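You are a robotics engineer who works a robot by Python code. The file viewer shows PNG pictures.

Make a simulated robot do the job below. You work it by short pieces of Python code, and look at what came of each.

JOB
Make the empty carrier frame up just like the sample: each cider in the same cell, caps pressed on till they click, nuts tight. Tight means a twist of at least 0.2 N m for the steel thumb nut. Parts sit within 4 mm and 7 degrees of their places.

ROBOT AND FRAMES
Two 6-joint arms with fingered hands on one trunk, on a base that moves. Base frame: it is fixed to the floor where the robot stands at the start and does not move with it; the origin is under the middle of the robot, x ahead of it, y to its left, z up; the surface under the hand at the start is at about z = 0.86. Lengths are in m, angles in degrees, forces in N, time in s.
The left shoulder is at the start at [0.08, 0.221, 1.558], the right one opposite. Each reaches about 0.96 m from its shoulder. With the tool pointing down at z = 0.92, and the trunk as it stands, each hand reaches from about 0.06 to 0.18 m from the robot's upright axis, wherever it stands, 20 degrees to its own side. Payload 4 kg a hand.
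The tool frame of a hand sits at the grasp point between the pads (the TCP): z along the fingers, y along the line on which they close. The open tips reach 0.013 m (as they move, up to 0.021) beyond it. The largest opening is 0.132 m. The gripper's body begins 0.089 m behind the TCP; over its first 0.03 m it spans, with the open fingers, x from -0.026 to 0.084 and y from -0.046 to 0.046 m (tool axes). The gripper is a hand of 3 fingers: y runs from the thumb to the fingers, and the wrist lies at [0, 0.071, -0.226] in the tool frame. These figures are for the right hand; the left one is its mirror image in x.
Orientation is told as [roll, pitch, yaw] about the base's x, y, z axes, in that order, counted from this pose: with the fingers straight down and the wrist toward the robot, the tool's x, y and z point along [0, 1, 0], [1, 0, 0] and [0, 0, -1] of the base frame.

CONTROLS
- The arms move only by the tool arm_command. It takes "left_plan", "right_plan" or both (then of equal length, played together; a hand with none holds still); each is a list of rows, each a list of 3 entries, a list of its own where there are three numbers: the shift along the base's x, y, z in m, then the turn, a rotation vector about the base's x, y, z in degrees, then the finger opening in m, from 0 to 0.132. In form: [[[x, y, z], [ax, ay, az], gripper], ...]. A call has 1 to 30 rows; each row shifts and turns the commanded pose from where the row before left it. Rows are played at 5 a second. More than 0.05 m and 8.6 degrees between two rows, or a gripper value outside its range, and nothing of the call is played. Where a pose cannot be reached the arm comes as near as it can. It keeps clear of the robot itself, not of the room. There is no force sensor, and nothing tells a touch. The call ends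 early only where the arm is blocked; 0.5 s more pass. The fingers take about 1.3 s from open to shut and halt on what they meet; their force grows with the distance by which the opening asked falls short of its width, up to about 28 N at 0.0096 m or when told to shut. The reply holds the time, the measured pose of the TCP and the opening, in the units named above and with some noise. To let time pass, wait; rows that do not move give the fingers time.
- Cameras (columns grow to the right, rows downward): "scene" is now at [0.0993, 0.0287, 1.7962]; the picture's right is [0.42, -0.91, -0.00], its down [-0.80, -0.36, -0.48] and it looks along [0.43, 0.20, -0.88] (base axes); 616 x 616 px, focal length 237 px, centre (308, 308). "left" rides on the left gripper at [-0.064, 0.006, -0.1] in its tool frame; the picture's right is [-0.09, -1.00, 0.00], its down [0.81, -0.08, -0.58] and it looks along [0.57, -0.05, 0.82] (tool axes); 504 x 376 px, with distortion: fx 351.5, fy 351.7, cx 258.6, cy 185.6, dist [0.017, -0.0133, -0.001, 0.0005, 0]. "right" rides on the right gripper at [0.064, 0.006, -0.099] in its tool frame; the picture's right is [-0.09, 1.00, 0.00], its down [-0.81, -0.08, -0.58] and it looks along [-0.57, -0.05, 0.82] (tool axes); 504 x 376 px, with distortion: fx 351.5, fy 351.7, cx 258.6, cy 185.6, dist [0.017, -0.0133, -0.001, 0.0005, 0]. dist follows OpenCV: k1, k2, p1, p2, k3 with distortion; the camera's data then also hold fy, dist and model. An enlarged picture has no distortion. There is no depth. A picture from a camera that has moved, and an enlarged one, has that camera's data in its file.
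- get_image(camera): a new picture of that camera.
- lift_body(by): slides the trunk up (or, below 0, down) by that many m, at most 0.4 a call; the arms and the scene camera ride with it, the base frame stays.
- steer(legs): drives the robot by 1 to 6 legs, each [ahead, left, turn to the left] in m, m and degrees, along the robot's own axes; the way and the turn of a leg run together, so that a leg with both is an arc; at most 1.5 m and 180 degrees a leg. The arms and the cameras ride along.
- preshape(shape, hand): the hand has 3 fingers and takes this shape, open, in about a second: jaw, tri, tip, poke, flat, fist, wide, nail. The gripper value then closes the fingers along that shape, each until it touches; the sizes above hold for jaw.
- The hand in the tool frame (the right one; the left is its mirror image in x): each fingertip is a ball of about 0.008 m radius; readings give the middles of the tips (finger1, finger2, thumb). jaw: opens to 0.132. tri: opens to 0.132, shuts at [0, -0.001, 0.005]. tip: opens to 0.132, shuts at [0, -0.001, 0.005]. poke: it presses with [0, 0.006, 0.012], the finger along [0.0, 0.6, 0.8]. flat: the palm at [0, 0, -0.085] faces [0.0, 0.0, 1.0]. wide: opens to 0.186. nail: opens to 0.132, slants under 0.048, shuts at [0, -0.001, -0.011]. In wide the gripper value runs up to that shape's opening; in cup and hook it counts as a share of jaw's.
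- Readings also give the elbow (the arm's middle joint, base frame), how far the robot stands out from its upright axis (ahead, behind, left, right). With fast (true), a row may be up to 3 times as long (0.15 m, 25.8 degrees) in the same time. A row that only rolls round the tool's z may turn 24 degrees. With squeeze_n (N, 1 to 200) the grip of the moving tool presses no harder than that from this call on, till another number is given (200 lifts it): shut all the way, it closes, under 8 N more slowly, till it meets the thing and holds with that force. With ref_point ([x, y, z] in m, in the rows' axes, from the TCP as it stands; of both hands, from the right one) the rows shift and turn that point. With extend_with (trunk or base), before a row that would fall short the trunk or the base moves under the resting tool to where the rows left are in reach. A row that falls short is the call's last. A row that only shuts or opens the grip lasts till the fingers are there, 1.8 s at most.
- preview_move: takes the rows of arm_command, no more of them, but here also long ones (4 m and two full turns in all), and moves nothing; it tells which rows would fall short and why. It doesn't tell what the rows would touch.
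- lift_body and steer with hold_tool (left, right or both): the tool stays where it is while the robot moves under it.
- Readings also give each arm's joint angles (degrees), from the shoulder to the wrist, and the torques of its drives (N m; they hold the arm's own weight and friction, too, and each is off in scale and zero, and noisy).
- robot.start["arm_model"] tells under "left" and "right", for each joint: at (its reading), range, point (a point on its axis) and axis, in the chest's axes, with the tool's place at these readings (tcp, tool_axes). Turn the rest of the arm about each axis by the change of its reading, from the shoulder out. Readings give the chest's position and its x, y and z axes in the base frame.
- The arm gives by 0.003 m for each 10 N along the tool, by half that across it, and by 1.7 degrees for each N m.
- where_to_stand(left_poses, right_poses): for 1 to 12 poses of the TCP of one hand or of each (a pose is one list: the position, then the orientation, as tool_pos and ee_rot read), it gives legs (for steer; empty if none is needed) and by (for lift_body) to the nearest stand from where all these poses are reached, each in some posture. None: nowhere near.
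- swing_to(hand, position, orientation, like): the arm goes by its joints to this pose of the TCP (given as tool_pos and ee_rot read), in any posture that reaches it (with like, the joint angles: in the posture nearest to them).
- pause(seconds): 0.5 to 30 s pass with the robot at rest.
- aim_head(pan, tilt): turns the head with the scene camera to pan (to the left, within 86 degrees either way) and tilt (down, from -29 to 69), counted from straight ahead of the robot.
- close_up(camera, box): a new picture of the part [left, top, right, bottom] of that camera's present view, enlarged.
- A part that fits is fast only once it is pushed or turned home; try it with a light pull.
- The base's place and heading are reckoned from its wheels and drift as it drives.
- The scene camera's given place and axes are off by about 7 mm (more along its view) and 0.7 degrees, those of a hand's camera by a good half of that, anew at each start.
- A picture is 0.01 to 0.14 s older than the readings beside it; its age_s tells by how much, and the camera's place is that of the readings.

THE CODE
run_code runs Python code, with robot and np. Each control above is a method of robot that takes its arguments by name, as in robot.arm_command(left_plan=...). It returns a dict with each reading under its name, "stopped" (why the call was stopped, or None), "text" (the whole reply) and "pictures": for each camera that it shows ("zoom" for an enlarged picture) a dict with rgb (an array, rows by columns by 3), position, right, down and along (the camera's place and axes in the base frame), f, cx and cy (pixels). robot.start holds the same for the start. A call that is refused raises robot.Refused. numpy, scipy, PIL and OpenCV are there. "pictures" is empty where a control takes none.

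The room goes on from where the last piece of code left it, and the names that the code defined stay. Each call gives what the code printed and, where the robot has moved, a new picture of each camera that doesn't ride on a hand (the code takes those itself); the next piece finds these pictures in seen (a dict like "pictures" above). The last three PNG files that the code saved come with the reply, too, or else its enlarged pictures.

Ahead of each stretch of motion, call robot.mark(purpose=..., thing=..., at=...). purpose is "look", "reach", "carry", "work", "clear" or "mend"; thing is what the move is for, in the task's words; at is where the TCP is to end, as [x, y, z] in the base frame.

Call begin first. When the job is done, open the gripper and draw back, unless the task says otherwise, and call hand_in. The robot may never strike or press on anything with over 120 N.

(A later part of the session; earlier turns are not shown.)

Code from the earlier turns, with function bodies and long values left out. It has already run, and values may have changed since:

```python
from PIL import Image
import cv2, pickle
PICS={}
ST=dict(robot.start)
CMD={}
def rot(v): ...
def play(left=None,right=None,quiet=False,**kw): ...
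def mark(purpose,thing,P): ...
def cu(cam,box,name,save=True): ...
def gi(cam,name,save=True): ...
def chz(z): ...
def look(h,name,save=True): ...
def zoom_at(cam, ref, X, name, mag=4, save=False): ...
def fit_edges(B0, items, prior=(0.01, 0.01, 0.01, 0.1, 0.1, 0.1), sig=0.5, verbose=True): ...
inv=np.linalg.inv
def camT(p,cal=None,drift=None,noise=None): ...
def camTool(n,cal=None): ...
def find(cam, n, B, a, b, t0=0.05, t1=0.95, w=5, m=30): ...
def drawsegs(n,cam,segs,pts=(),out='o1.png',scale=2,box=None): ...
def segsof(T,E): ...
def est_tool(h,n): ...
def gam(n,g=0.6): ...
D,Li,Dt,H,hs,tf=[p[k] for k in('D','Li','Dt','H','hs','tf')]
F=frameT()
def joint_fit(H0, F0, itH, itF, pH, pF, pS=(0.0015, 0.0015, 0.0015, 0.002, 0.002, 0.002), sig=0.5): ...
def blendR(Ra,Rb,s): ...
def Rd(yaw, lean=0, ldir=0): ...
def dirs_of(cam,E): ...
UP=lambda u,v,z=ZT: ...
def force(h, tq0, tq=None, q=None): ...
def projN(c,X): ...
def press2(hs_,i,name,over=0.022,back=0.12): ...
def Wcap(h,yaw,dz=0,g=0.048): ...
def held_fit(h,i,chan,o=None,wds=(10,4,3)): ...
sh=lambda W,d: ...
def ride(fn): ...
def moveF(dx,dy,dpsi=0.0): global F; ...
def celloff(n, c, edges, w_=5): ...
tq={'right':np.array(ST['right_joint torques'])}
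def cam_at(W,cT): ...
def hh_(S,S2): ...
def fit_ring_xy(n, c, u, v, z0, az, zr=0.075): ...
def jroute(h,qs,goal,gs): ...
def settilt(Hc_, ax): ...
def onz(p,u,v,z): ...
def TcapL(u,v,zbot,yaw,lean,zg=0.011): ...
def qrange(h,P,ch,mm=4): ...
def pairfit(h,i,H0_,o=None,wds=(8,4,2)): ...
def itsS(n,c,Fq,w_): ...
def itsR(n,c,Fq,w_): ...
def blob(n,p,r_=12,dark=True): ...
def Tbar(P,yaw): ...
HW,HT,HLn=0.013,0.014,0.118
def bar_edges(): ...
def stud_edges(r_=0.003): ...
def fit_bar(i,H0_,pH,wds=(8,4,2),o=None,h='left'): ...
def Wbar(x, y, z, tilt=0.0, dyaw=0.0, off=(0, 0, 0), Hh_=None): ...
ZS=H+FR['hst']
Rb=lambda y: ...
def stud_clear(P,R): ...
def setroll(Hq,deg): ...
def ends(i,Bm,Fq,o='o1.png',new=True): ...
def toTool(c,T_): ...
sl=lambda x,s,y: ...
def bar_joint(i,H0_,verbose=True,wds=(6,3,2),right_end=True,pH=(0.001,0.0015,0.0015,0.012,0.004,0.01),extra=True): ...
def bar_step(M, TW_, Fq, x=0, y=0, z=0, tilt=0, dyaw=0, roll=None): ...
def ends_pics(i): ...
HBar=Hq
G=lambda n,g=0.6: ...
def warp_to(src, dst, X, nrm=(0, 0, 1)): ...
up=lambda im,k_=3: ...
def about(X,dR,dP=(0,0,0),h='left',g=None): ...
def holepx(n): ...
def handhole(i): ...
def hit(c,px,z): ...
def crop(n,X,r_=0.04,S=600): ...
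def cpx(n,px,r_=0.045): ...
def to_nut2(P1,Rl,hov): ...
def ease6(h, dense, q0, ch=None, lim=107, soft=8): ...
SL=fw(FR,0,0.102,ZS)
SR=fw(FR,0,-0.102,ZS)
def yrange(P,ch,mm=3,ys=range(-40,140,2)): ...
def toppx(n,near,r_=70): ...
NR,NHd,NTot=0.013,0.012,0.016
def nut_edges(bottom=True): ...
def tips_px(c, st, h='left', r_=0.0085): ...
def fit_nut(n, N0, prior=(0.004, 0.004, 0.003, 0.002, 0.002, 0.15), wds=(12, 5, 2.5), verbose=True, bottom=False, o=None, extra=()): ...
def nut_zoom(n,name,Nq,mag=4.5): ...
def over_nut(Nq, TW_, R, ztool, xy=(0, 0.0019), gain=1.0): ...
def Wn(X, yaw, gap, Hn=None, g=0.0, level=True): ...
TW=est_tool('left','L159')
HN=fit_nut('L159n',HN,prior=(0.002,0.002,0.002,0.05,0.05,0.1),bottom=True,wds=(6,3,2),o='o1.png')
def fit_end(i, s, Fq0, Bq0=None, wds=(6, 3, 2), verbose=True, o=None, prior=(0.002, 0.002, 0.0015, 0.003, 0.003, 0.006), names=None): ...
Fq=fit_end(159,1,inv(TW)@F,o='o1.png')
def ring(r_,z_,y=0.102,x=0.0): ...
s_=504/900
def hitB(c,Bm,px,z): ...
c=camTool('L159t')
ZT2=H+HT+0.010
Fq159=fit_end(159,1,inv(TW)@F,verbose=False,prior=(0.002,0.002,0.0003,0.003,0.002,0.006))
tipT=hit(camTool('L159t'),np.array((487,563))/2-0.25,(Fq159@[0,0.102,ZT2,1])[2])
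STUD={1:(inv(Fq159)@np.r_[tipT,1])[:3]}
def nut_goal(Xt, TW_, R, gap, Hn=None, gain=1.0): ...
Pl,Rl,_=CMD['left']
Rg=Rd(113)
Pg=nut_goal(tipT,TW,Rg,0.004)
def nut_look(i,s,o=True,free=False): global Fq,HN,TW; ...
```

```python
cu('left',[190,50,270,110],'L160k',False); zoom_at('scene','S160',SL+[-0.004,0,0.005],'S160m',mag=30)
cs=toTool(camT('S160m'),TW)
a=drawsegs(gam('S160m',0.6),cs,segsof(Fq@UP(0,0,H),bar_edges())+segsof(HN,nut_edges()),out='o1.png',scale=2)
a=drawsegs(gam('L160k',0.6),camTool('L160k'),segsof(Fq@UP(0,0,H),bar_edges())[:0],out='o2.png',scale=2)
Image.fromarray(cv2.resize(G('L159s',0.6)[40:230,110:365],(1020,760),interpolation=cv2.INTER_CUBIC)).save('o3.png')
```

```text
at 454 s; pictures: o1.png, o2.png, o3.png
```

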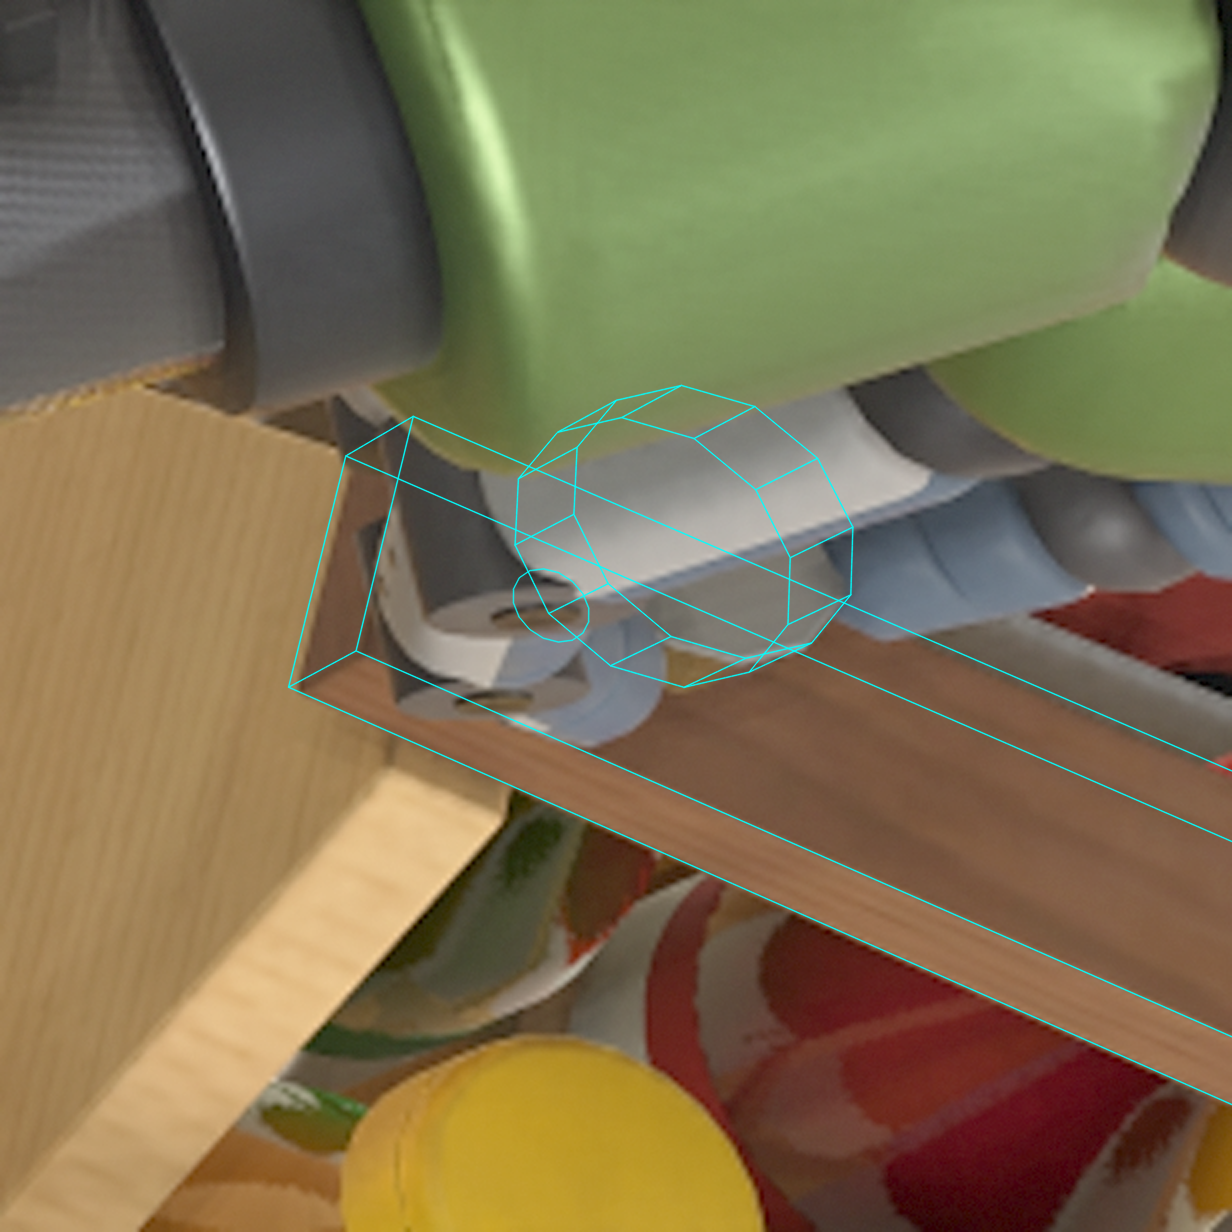

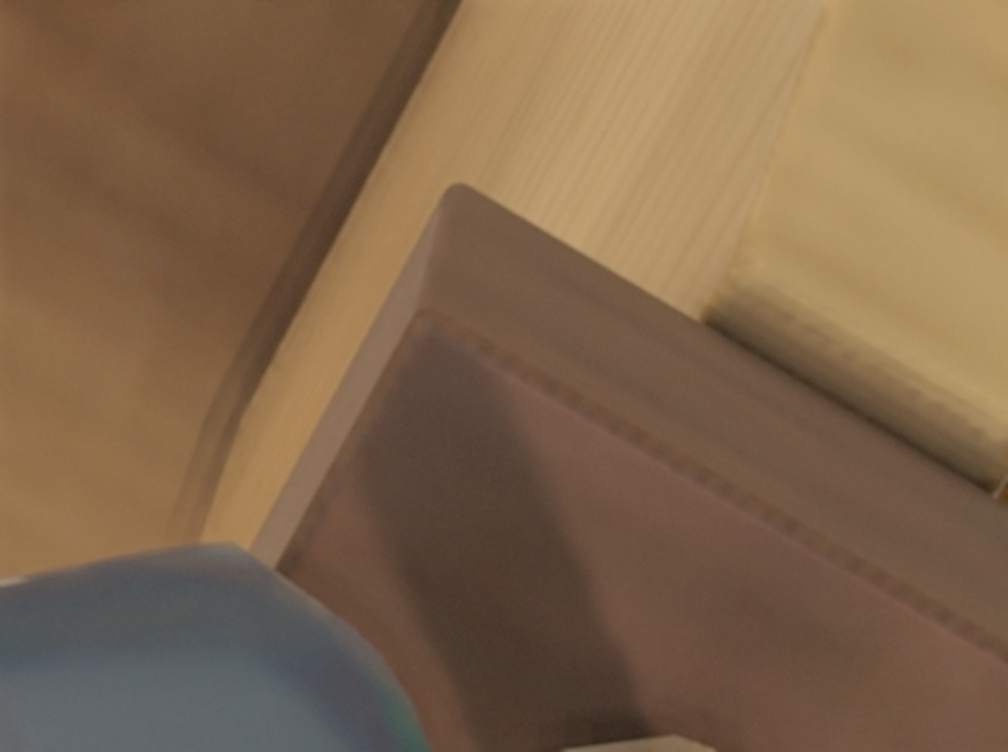

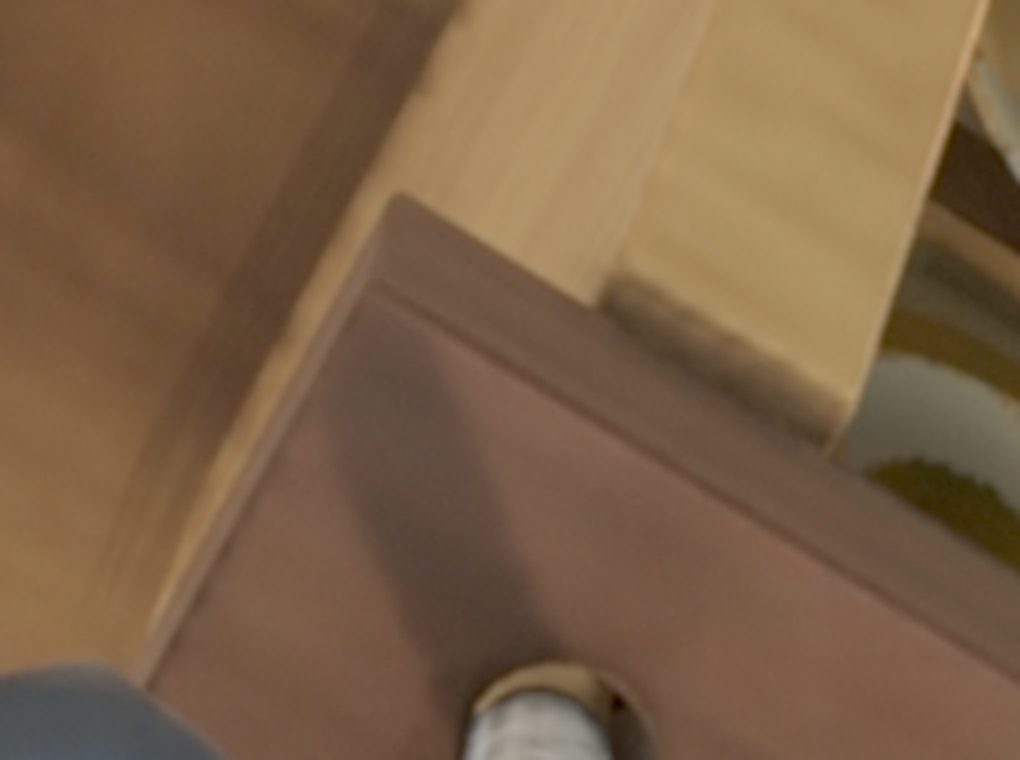

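```python
def end_items(i,s,Fq,w_,names):
    n=f'L{i}'; st=PICS[n]['ST']; it=[]
    for nm in names:
        c=camTool(nm); dk=tips_px(c,st); k_=c['f']/351.5; cl=(inv(Fq)@np.r_[c['position'],1])[:3]; sx=np.sign(cl[0]); uvn=projN(c,np.array([0,0.002,0.005])); rn=0.0165*c['f']/0.123
        ze=H if s*cl[1]>HLn else H+HT; zn=H if abs(cl[0])>HW else H+HT
        segs=[((sx*HW,s*0.116,zn),(sx*HW,s*0.02,zn)),((-sx*HW,s*0.06,H+HT),(-sx*HW,0,H+HT)),((sx*HW,s*HLn,ze),(-sx*HW*0.3,s*HLn,ze))]
        for a,b in segs:
            e=find(c,nm,Fq,a,b,0.03,0.98,min(w_*k_/2.5+0.5,3*k_),m=40)
            if len(e[3])==0: continue
            ok=((np.linalg.norm(e[3][:,None]-dk[None,:,:2],axis=2)-dk[None,:,2]*1.25).min(1)>3)&(np.linalg.norm(e[3]-uvn,axis=1)>rn)
            if ok.sum()>=5: it.append((*e[:3],e[3][ok]))
    return it
def fit_end(i,s,Fq0,wds=(6,3,2),verbose=True,o=None,prior=(0.002,0.002,0.0006,0.003,0.002,0.006),names=None):
    n=f'L{i}'; names=names or [n,n+'s']; Fq=Fq0
    for w_ in wds: it=end_items(i,s,Fq,w_,names); Fq=fit_edges(Fq0,it,prior=prior,verbose=verbose and w_==wds[-1])
    if o: drawsegs(gam(names[-1],0.7),camTool(names[-1]),segsof(Fq@UP(0,0,H),bar_edges())+segsof(Fq,stud_edges()),pts=np.vstack([e[3] for e in it if e[0]['f']==PICS[names[-1]]['f']]),out=o,scale=2)
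    return Fq
TW159=est_tool('left','L159'); Fq159=fit_end(159,1,inv(TW159)@F,prior=(0.002,0.002,0.0003,0.003,0.002,0.006))
tipT=hit(camTool('L159t'),np.array((487,563))/2-0.25,(Fq159@[0,0.102,ZT2,1])[2]); STUD={1:(inv(Fq159)@np.r_[tipT,1])[:3]}; print(tipT,STUD)
Fq=fit_end(160,1,inv(TW)@F); off_=lambda Fq_,Hn_,s:np.round(((inv(Fq_)@Hn_@[0,0,-NTot,1])[:3]-STUD[s])*1000,2); print('hand only',off_(Fq,HN,1))
def with_scene(i,s,nm,Fq,Hn,nutsegs,barsegs,o='o1.png'):
    cs=toTool(camT(nm),TW); O=np.eye(4); E=nut_edges(); F1=Fq
    for w_ in(8,4,3):
        itH=[find(cs,nm,O@Hn,*E[j],0.1,0.9,w_,m=10) for j in nutsegs]; itF=end_items(i,s,F1,2,[f'L{i}',f'L{i}s'])+[find(cs,nm,O@F1,a,b,0,1,w_) for a,b in barsegs]
        H1,F1,O=joint_fit(Hn,inv(TW)@F,itH,itF,(5e-5,5e-5,1e-4,1e-3,1e-3,1e-3),(0.002,0.002,0.0015,0.003,0.002,0.006)) if w_==3 else quiet(lambda:joint_fit(Hn,inv(TW)@F,itH,itF,(5e-5,5e-5,1e-4,1e-3,1e-3,1e-3),(0.002,0.002,0.0015,0.003,0.002,0.006)))
    drawsegs(gam(nm,0.6),cs,segsof(O@F1@UP(0,0,H),bar_edges())+segsof(O@H1,E),pts=np.vstack([e[3] for e in itH+itF if e[0]['cam']=='scene']),out=o,scale=2); print('both',off_(F1,H1,s)); return F1
def quiet(fn):
    import io,contextlib
    with contextlib.redirect_stdout(io.StringIO()): return fn()
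E=nut_edges(); mids=[np.round(projN(cs,(HN@np.r_[(np.array(a)+b)/2,1])[:3])*2) for a,b in E[:24]]; print([(j,m_.tolist()) for j,m_ in enumerate(mids) if m_[1]>590 and m_[0]>670])
```

```text
shift mm [-0.1  0.6 -0. ] turn [-0.04 -0.   -0.08] sd [0.5 0.6 0.3] [0.17 0.11 0.12] res px [0.24, 0.41, 0.28, 0.18]
[ 0.0006 -0.0001  0.0411] {1: array([-0.0006,  0.1012,  0.2348])}
shift mm [-0.3 -0.6  0.7] turn [ 0.   -0.01 -0.5 ] sd [0.5 0.6 0.8] [0.16 0.11 0.13] res px [0.3, 1.08, 0.19, 0.31, 0.15]
hand only [1.05 1.4  4.32]
[(3, [707.0, 646.0]), (4, [778.0, 650.0]), (5, [830.0, 618.0]), (16, [716.0, 679.0]), (17, [768.0, 647.0])]
at 454 s; pictures: none, as the robot has not moved
```

```python
F1=with_scene(160,1,'S160m',Fq,HN,[3,4,5],[((-HW,0.116,H),(-HW,0.105,H)),((-HW,0.08,H),(-HW,0.03,H)),((HW,0.05,H+HT),(HW,0.025,H+HT)),((-HW*0.85,HLn,H),(HW*0.8,HLn,H))])
drawsegs(gam('L160s',0.7),camTool('L160s'),segsof(F1@UP(0,0,H),bar_edges()),pts=np.vstack([e[3] for e in end_items(160,1,F1,2,['L160s'])]),out='o2.png',scale=2);
```

```text
H [-0.  0.  0.] [-0.  0.  0.] F [ 0.1 -0.7  1.9] [-0.04 -0.01 -0.48] S [ 2.1 -0.9 -6.3] [ 0.22 -0.03  0.04]
res [0.21, 0.15, 0.22, 0.32, 0.86, 0.2, 0.52, 0.09, 0.21, 0.47, 1.59, 0.18]
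sd rel mm [0.11 0.12 0.21]
both [0.68 1.23 3.19]
at 454 s; pictures: o1.png, o2.png
```

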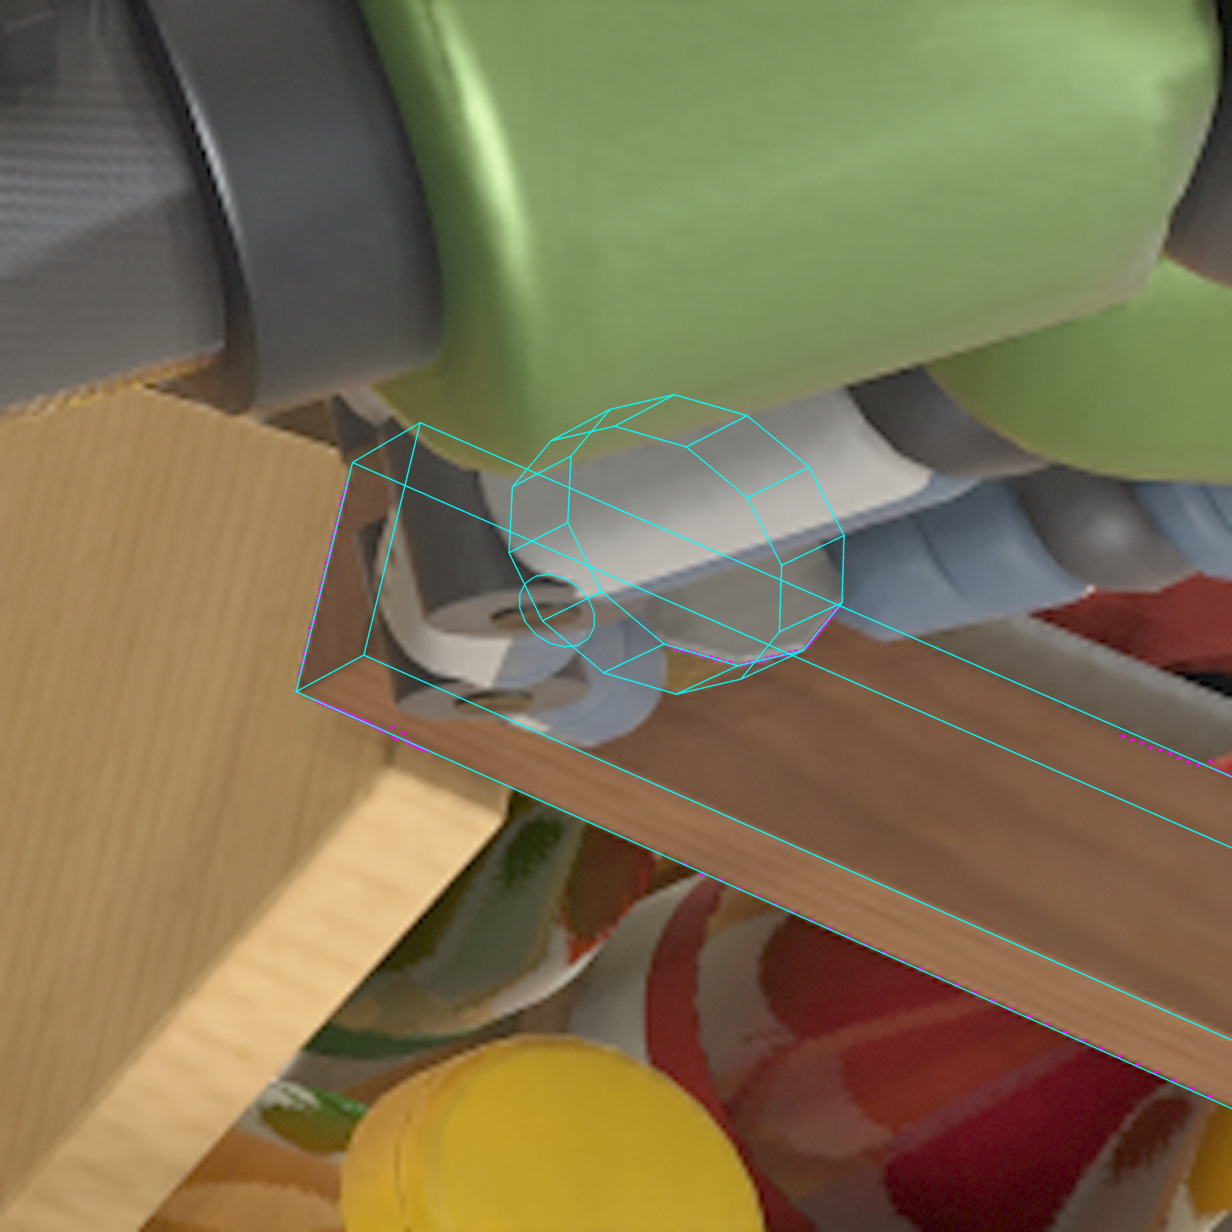

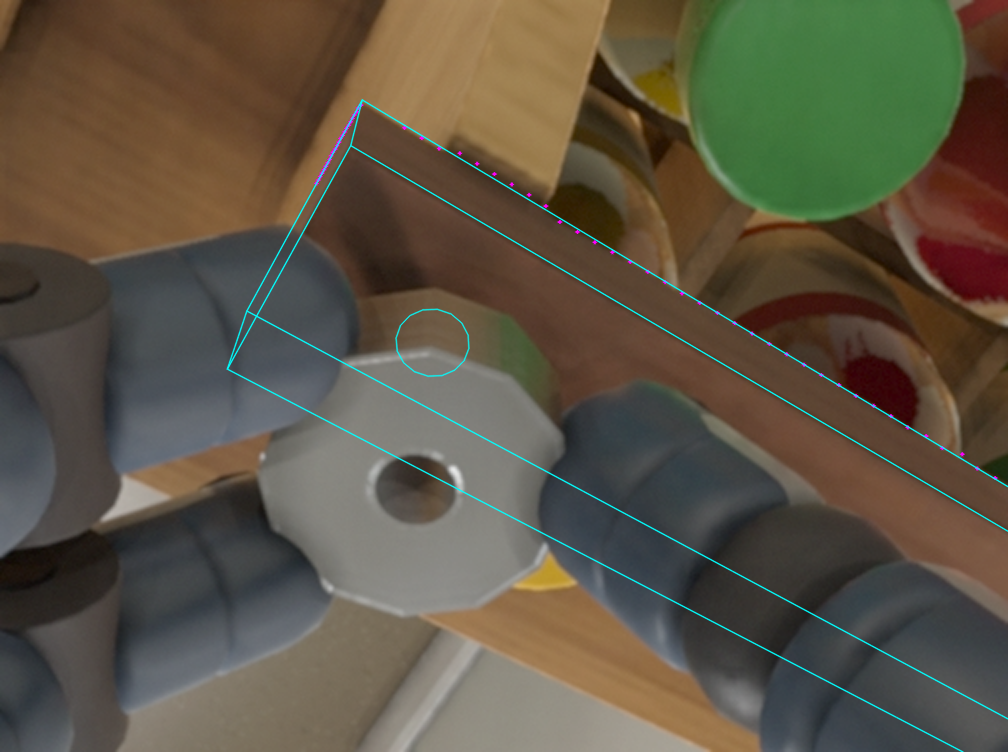

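```python
Pl,Rl,_=CMD['left']; tq['left']=np.array(ST['left_joint torques']); dP=np.array([-0.0009,-0.0015,-0.0025])
r=play(left=[(Pl+dP*[1,1,0.3],Rl,0.0),(Pl+dP,Rl,0.0)],quiet=True)
BARSEG={1:[((-HW,0.116,H),(-HW,0.105,H)),((-HW,0.08,H),(-HW,0.03,H)),((HW,0.05,H+HT),(HW,0.025,H+HT)),((-HW*0.85,HLn,H),(HW*0.8,HLn,H))]}
def both(i,s=1,o='o1.png',nutsegs=(3,4,5)):
    global Fq
    nut_look(i,s,o=False); gi('scene',f'S{i}',False); zoom_at('scene',f'S{i}',(SL if s>0 else SR)+[-0.004,0,0.005],f'S{i}m',mag=30); Fq=with_scene(i,s,f'S{i}m',Fq,HN,list(nutsegs),BARSEG[s],o=o); print('force',force('left',tq['left']))
both(161)
```

```text
L161 tcp [ 0.5221 -0.0942  1.1166] err mm [ 1.6  1.3 -0.7] rot [ 0.13 -0.02  0.1 ]
shift mm [ 0.   1.  -0.2] turn [-0.04  0.   -0.25] sd [0.5 0.7 0.6] [0.17 0.11 0.11] res px [0.18, 0.93, 0.19, 0.16, 0.14]
nut in tool [-0.21  1.43  0.05] [ 0.014 -0.007 -1.   ] grip 0.0155 | nut underside - stud tip, frame mm [ 0.42 -1.61  1.87]
H [ 0.2 -0.  -0.1] [-0. -0.  0.] F [0.3 2.5 0.3] [ 0.35  0.   -0.25] S [  7.5  -8.4 -17.4] [-0.12  0.1  -0.12]
res [0.38, 0.25, 0.09, 0.16, 0.96, 0.41, 0.41, 0.05, 0.54, 0.16, 0.75, 0.19]
sd rel mm [0.11 0.2  0.23]
both [ 0.2  -1.27  0.6 ]
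force [ 0.4 -0.2 -0.3]
at 454 s; pictures: scene, o1.png
```

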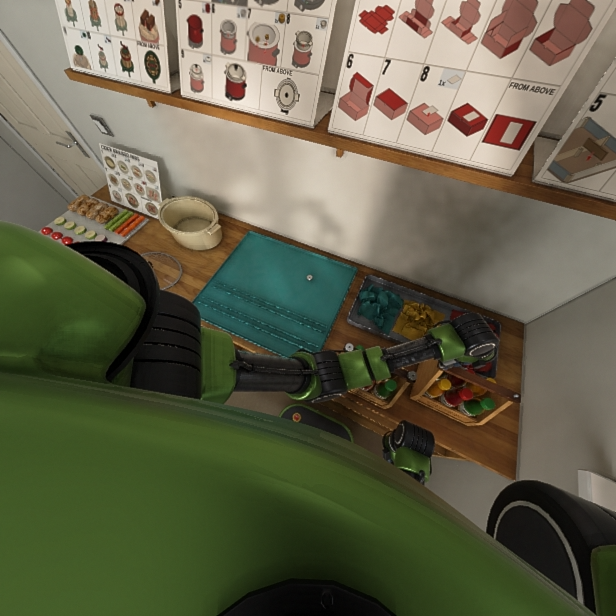

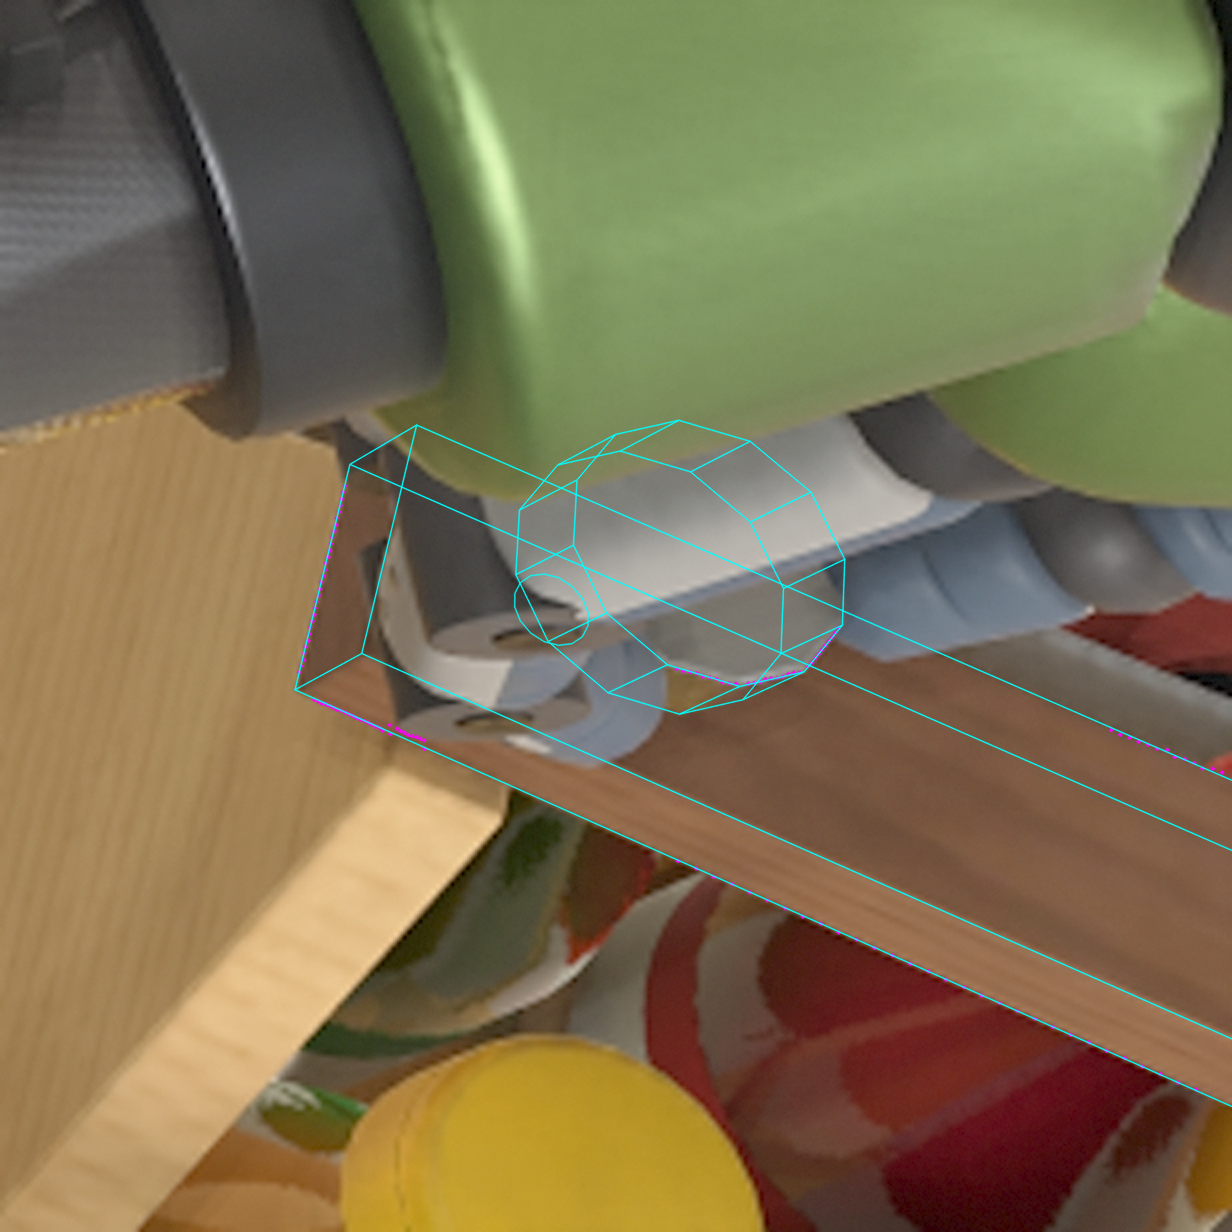

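```python
Fg=F1.copy(); Fg[:3,3]-=F1[:3,:3]@np.array([-0.0007,-0.0017,-0.00255])
F2=fit_end(161,1,Fg,wds=(2,2),o='o2.png'); print(off_(F2,HN,1))
F2=with_scene(161,1,'S161m',F2,HN,[3,4,5],BARSEG[1])
```

```text
shift mm [ 0.3 -0.2  0.1] turn [0.02 0.   0.12] sd [0.5 0.6 0.6] [0.16 0.11 0.11] res px [0.22, 0.86, 0.2, 0.3, 0.07]
shift mm [ 0.3 -0.2 -0.1] turn [0.02 0.   0.22] sd [0.5 0.6 0.5] [0.16 0.11 0.11] res px [0.19, 0.97, 0.27, 0.23, 0.1]
[ 0.08 -0.1   0.71]
H [-0.1  0.   0. ] [-0.  0.  0.] F [0.4 0.2 0.9] [ 0.12  0.   -0.28] S [ 2.4 -0.3 -6.7] [ 0.5  -0.05 -0.03]
res [0.31, 0.2, 0.28, 0.16, 1.03, 0.26, 0.17, 0.08, 0.49, 0.44, 1.7, 0.19]
sd rel mm [0.1  0.12 0.2 ]
both [-0.01 -0.18  0.53]
at 454 s; pictures: o2.png, o1.png
```

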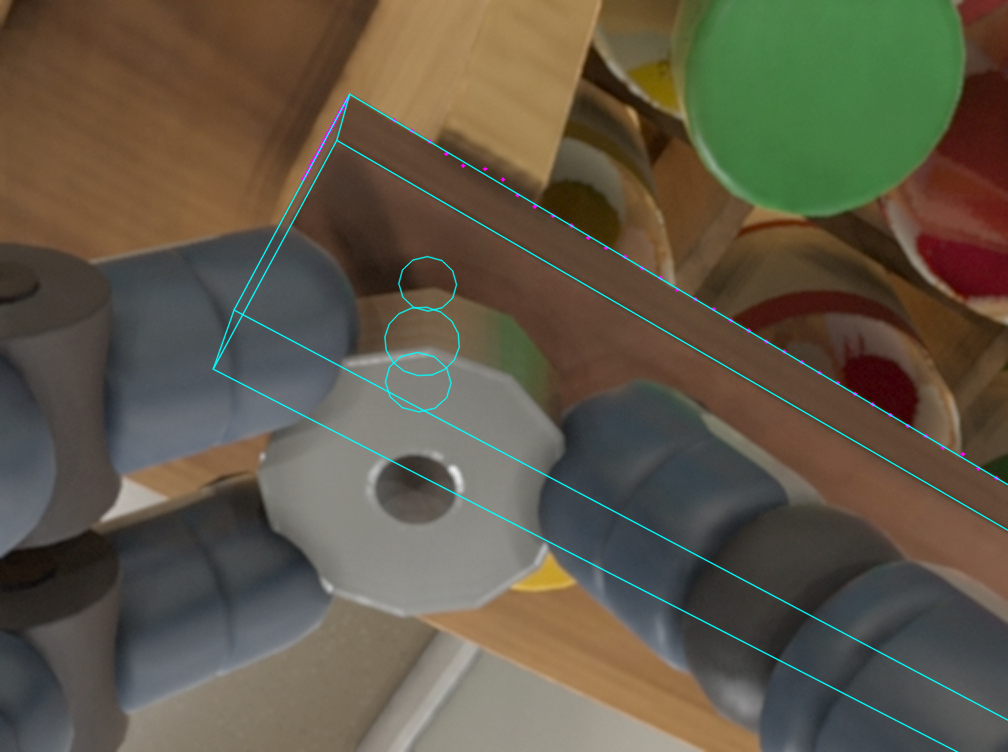

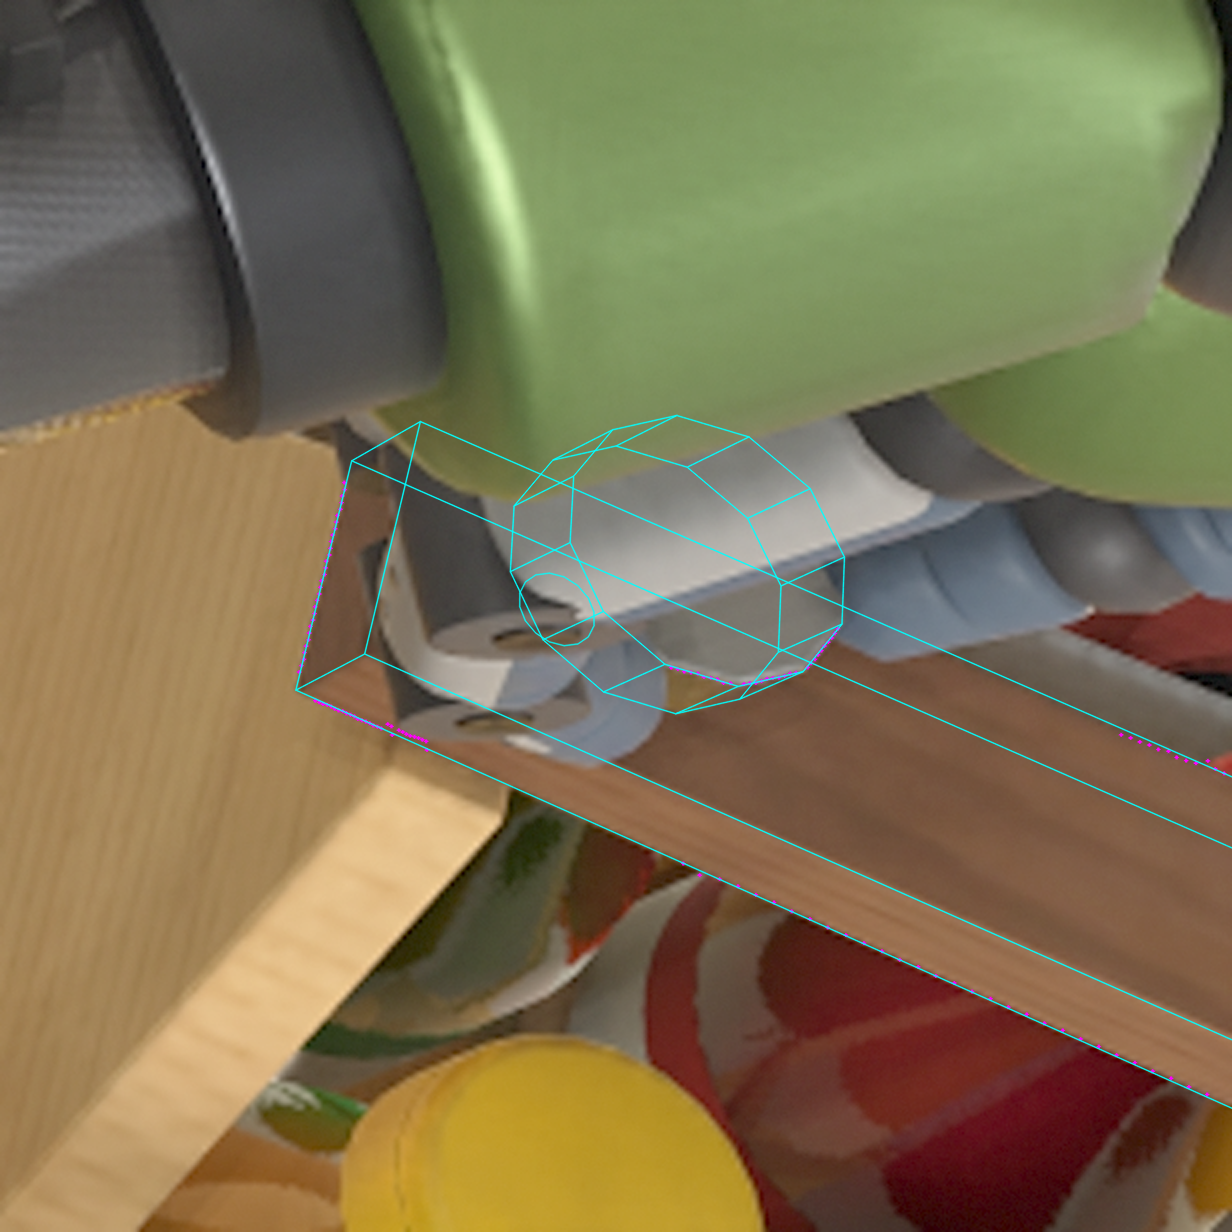

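```python
Fq=F2
def both(i,dP,s=1,o='o1.png',nutsegs=(3,4,5),o2=None):
    global Fq,HN,TW
    n=f'L{i}'; look('left',n,False); TW=est_tool('left',n); nut_zoom(n,n+'n',HN,3.2); cu('left',[140,40,380,219],n+'s',False)
    HN=fit_nut(n+'n',HN,prior=(0.002,0.002,0.002,0.015,0.015,0.1),bottom=True,wds=(6,3,2),o=o2,verbose=False); print('nut in tool',np.round(HN[:3,3]*1000,2),np.round(HN[:3,2],3),'grip',ST['left_grip_width'],ST['left_fingertips'])
    Fg=Fq.copy(); Fg[:3,3]-=Fq[:3,:3]@np.array(dP); Fq=fit_end(i,s,Fg,wds=(3,2),verbose=False,prior=(0.002,0.002,0.001,0.003,0.002,0.006)); print('hand',off_(Fq,HN,s))
    gi('scene',f'S{i}',False); zoom_at('scene',f'S{i}',(SL if s>0 else SR)+[-0.004,0,0.005],f'S{i}m',mag=30); Fq=with_scene(i,s,f'S{i}m',Fq,HN,list(nutsegs),BARSEG[s],o=o); print('force',force('left',tq['left']))
Pl,Rl,_=CMD['left']; dP=np.array([0.0,0.0001,-0.0038])
r=play(left=[(Pl+dP*0.5,Rl,0.0),(Pl+dP,Rl,0.0)],quiet=True); both(162,dP*0.8,o2='o2.png')
```

```text
L162 tcp [ 0.5215 -0.0936  1.1151] err mm [1.  1.8 1.6] rot [-0.   -0.13  0.17]
nut in tool [-0.18  1.54 -0.59] [ 0.017 -0.018 -1.   ] grip 0.0158 [[-0.0124, 0.0148, 0.0052], [0.012, 0.0145, 0.0044], [0.0007, -0.0165, 0.0032]]
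hand [-0.2  -0.18 -1.58]
H [-0.1  0.   0. ] [-0.    0.01  0.  ] F [-0.2  0.5  1.7] [ 0.22 -0.01 -0.14] S [ 3.  -0.2 -7. ] [ 0.46 -0.07 -0.03]
res [0.23, 0.2, 0.21, 0.25, 0.65, 0.28, 0.32, 0.17, 0.23, 0.42, 1.62, 0.18]
sd rel mm [0.1  0.13 0.2 ]
both [ 0.03 -0.5  -0.41]
force [1.  0.5 1.7]
at 455 s; pictures: scene, o2.png, o1.png
```

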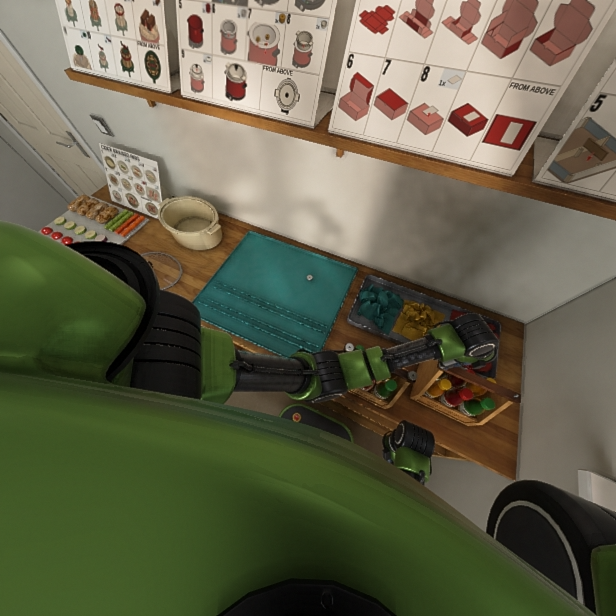

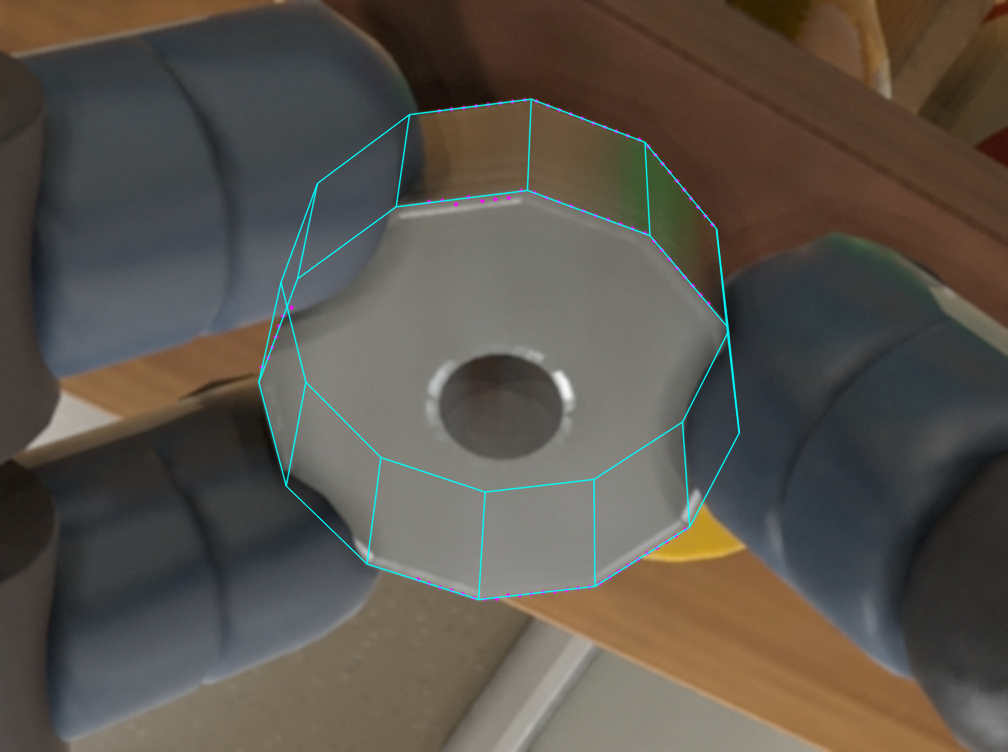

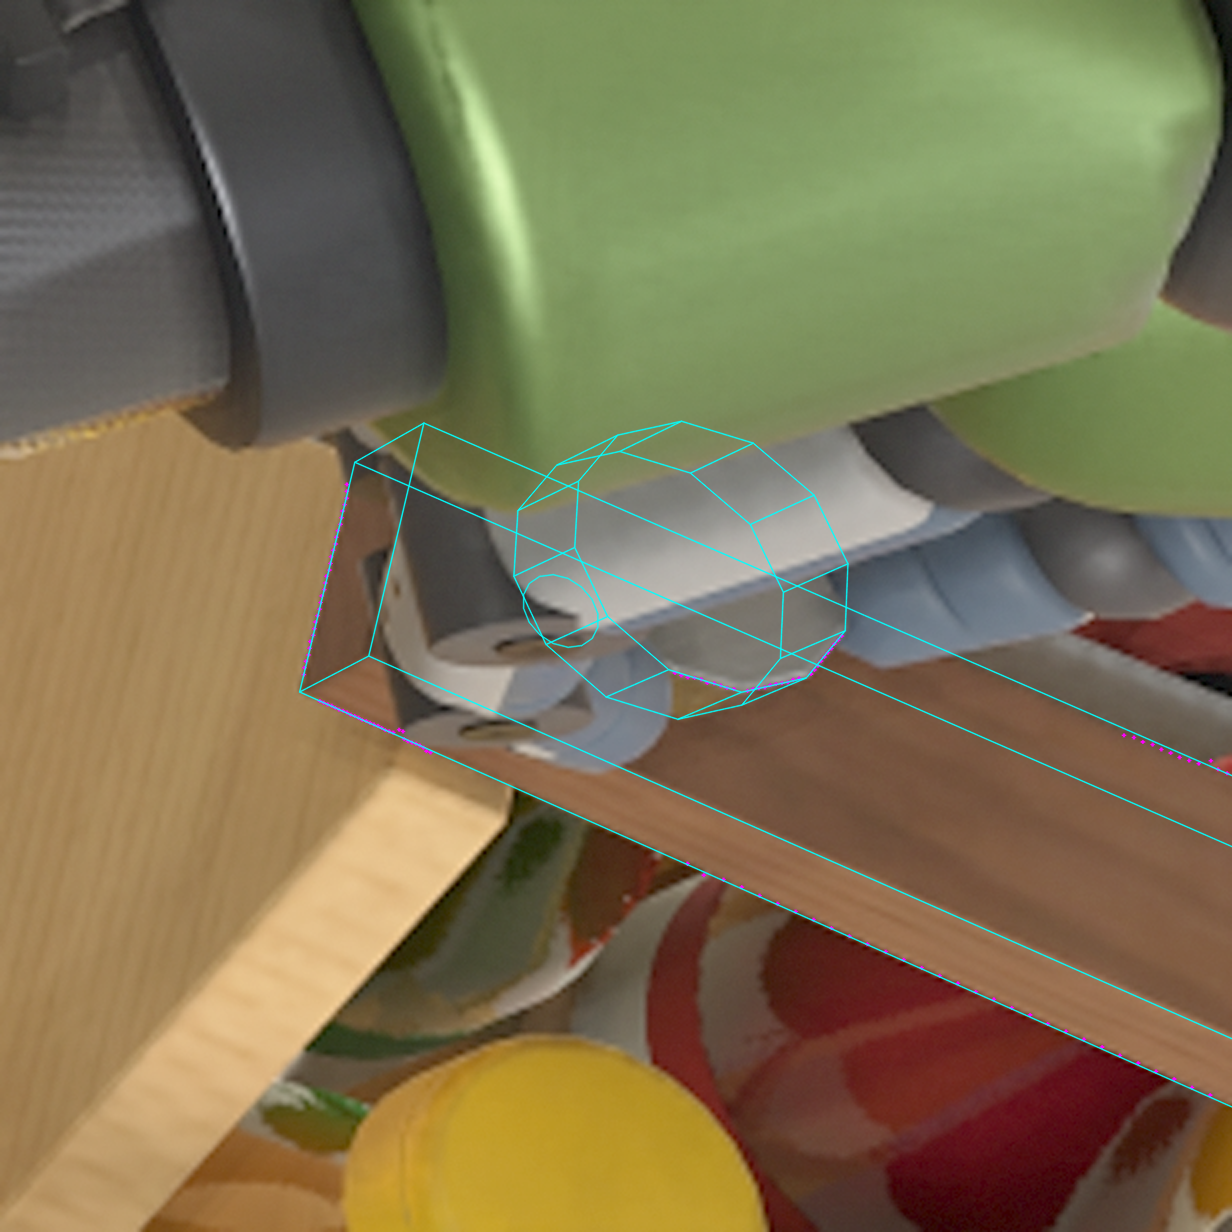

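```python
def yaw_of(R): return float(np.degrees(np.arctan2(R[1,1],R[0,1])))
def turn_rows(Xc,y0,y1,g,step=8.0,dz=0.0,nxy=(-0.0002,0.0015),soft=True):
    # about the upright axis through Xc (Xc: commanded place of the nut's axis at the TCP's height)
    n=int(np.ceil(abs(y1-y0)/step))+(1 if soft else 0); w_=np.ones(n)
    if soft: w_[0]=w_[-1]=0.5
    s=np.cumsum(w_)/w_.sum(); return [(Xc+[0,0,dz*t_]-Rd(y0+(y1-y0)*t_)@np.array([*nxy,0]),Rd(y0+(y1-y0)*t_),g) for t_ in s]
Pl,Rl,_=CMD['left']; XC=Pl+Rl@np.array([-0.0002,0.0015,0])+[0,0.0003,0]; print(XC,yaw_of(Rl))
pl=turn_rows(XC,113,68,0.0,dz=-0.0002); r=play(left=pl)
def nut_pics(i,s,o2='o2.png'):
    global HN,TW
    n=f'L{i}'; look('left',n,False); TW=est_tool('left',n); nut_zoom(n,n+'n',HN,3.2); cu('left',[140,40,380,219],n+'s',False)
    HN=fit_nut(n+'n',HN,prior=(0.002,0.002,0.002,0.015,0.015,0.1),bottom=True,wds=(6,3,2),o=o2,verbose=False); Nw_=TW@HN
    print('nut in tool',np.round(HN[:3,3]*1000,2),np.round(HN[:3,2],3),'spin',round(np.degrees(np.arctan2(HN[1,0],HN[0,0])),1),'grip',ST['left_grip_width'],'world',np.round(Nw_[:3,3],4),np.round(Nw_[:3,2],3))
    gi('scene',f'S{i}',False); zoom_at('scene',f'S{i}',(SL if s>0 else SR)+[-0.004,0,0.005],f'S{i}m',mag=30)
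nut_pics(163,1); Image.fromarray(np.hstack([G('S162m'),G('S163m')])).save('o1.png')
drawsegs(gam('L163s',0.7),camTool('L163s'),segsof(inv(TW)@F@UP(0,0,H),bar_edges()),out='o3.png',scale=2);
```

```text
[ 0.5201 -0.0937  1.1135] 113.0
left P [ 0.5184 -0.0948  1.1149] rpy [-0.2  0.1 68.1] err mm [-0.9  0.2  1.6] rot [-0.2 -0.1  0.1] grip 0.0157 q [-48.8, 34.6, 0.0, 70.4, 35.2, -85.1, 120.0] tq [0.3, 14.85, 0.26, 5.83, 0.33, 0.09, -0.05]
L163 tcp [ 0.5188 -0.0949  1.1143] err mm [-0.5  0.1  1. ] rot [-0.13  0.02  0.1 ]
nut in tool [0.66 1.68 1.2 ] [ 0.01  -0.028 -1.   ] spin 123.1 grip 0.0157 world [ 0.5186 -0.093   1.1134] [-0.021 -0.02   1.   ]
at 457 s; pictures: scene, o2.png, o1.png, o3.png
```

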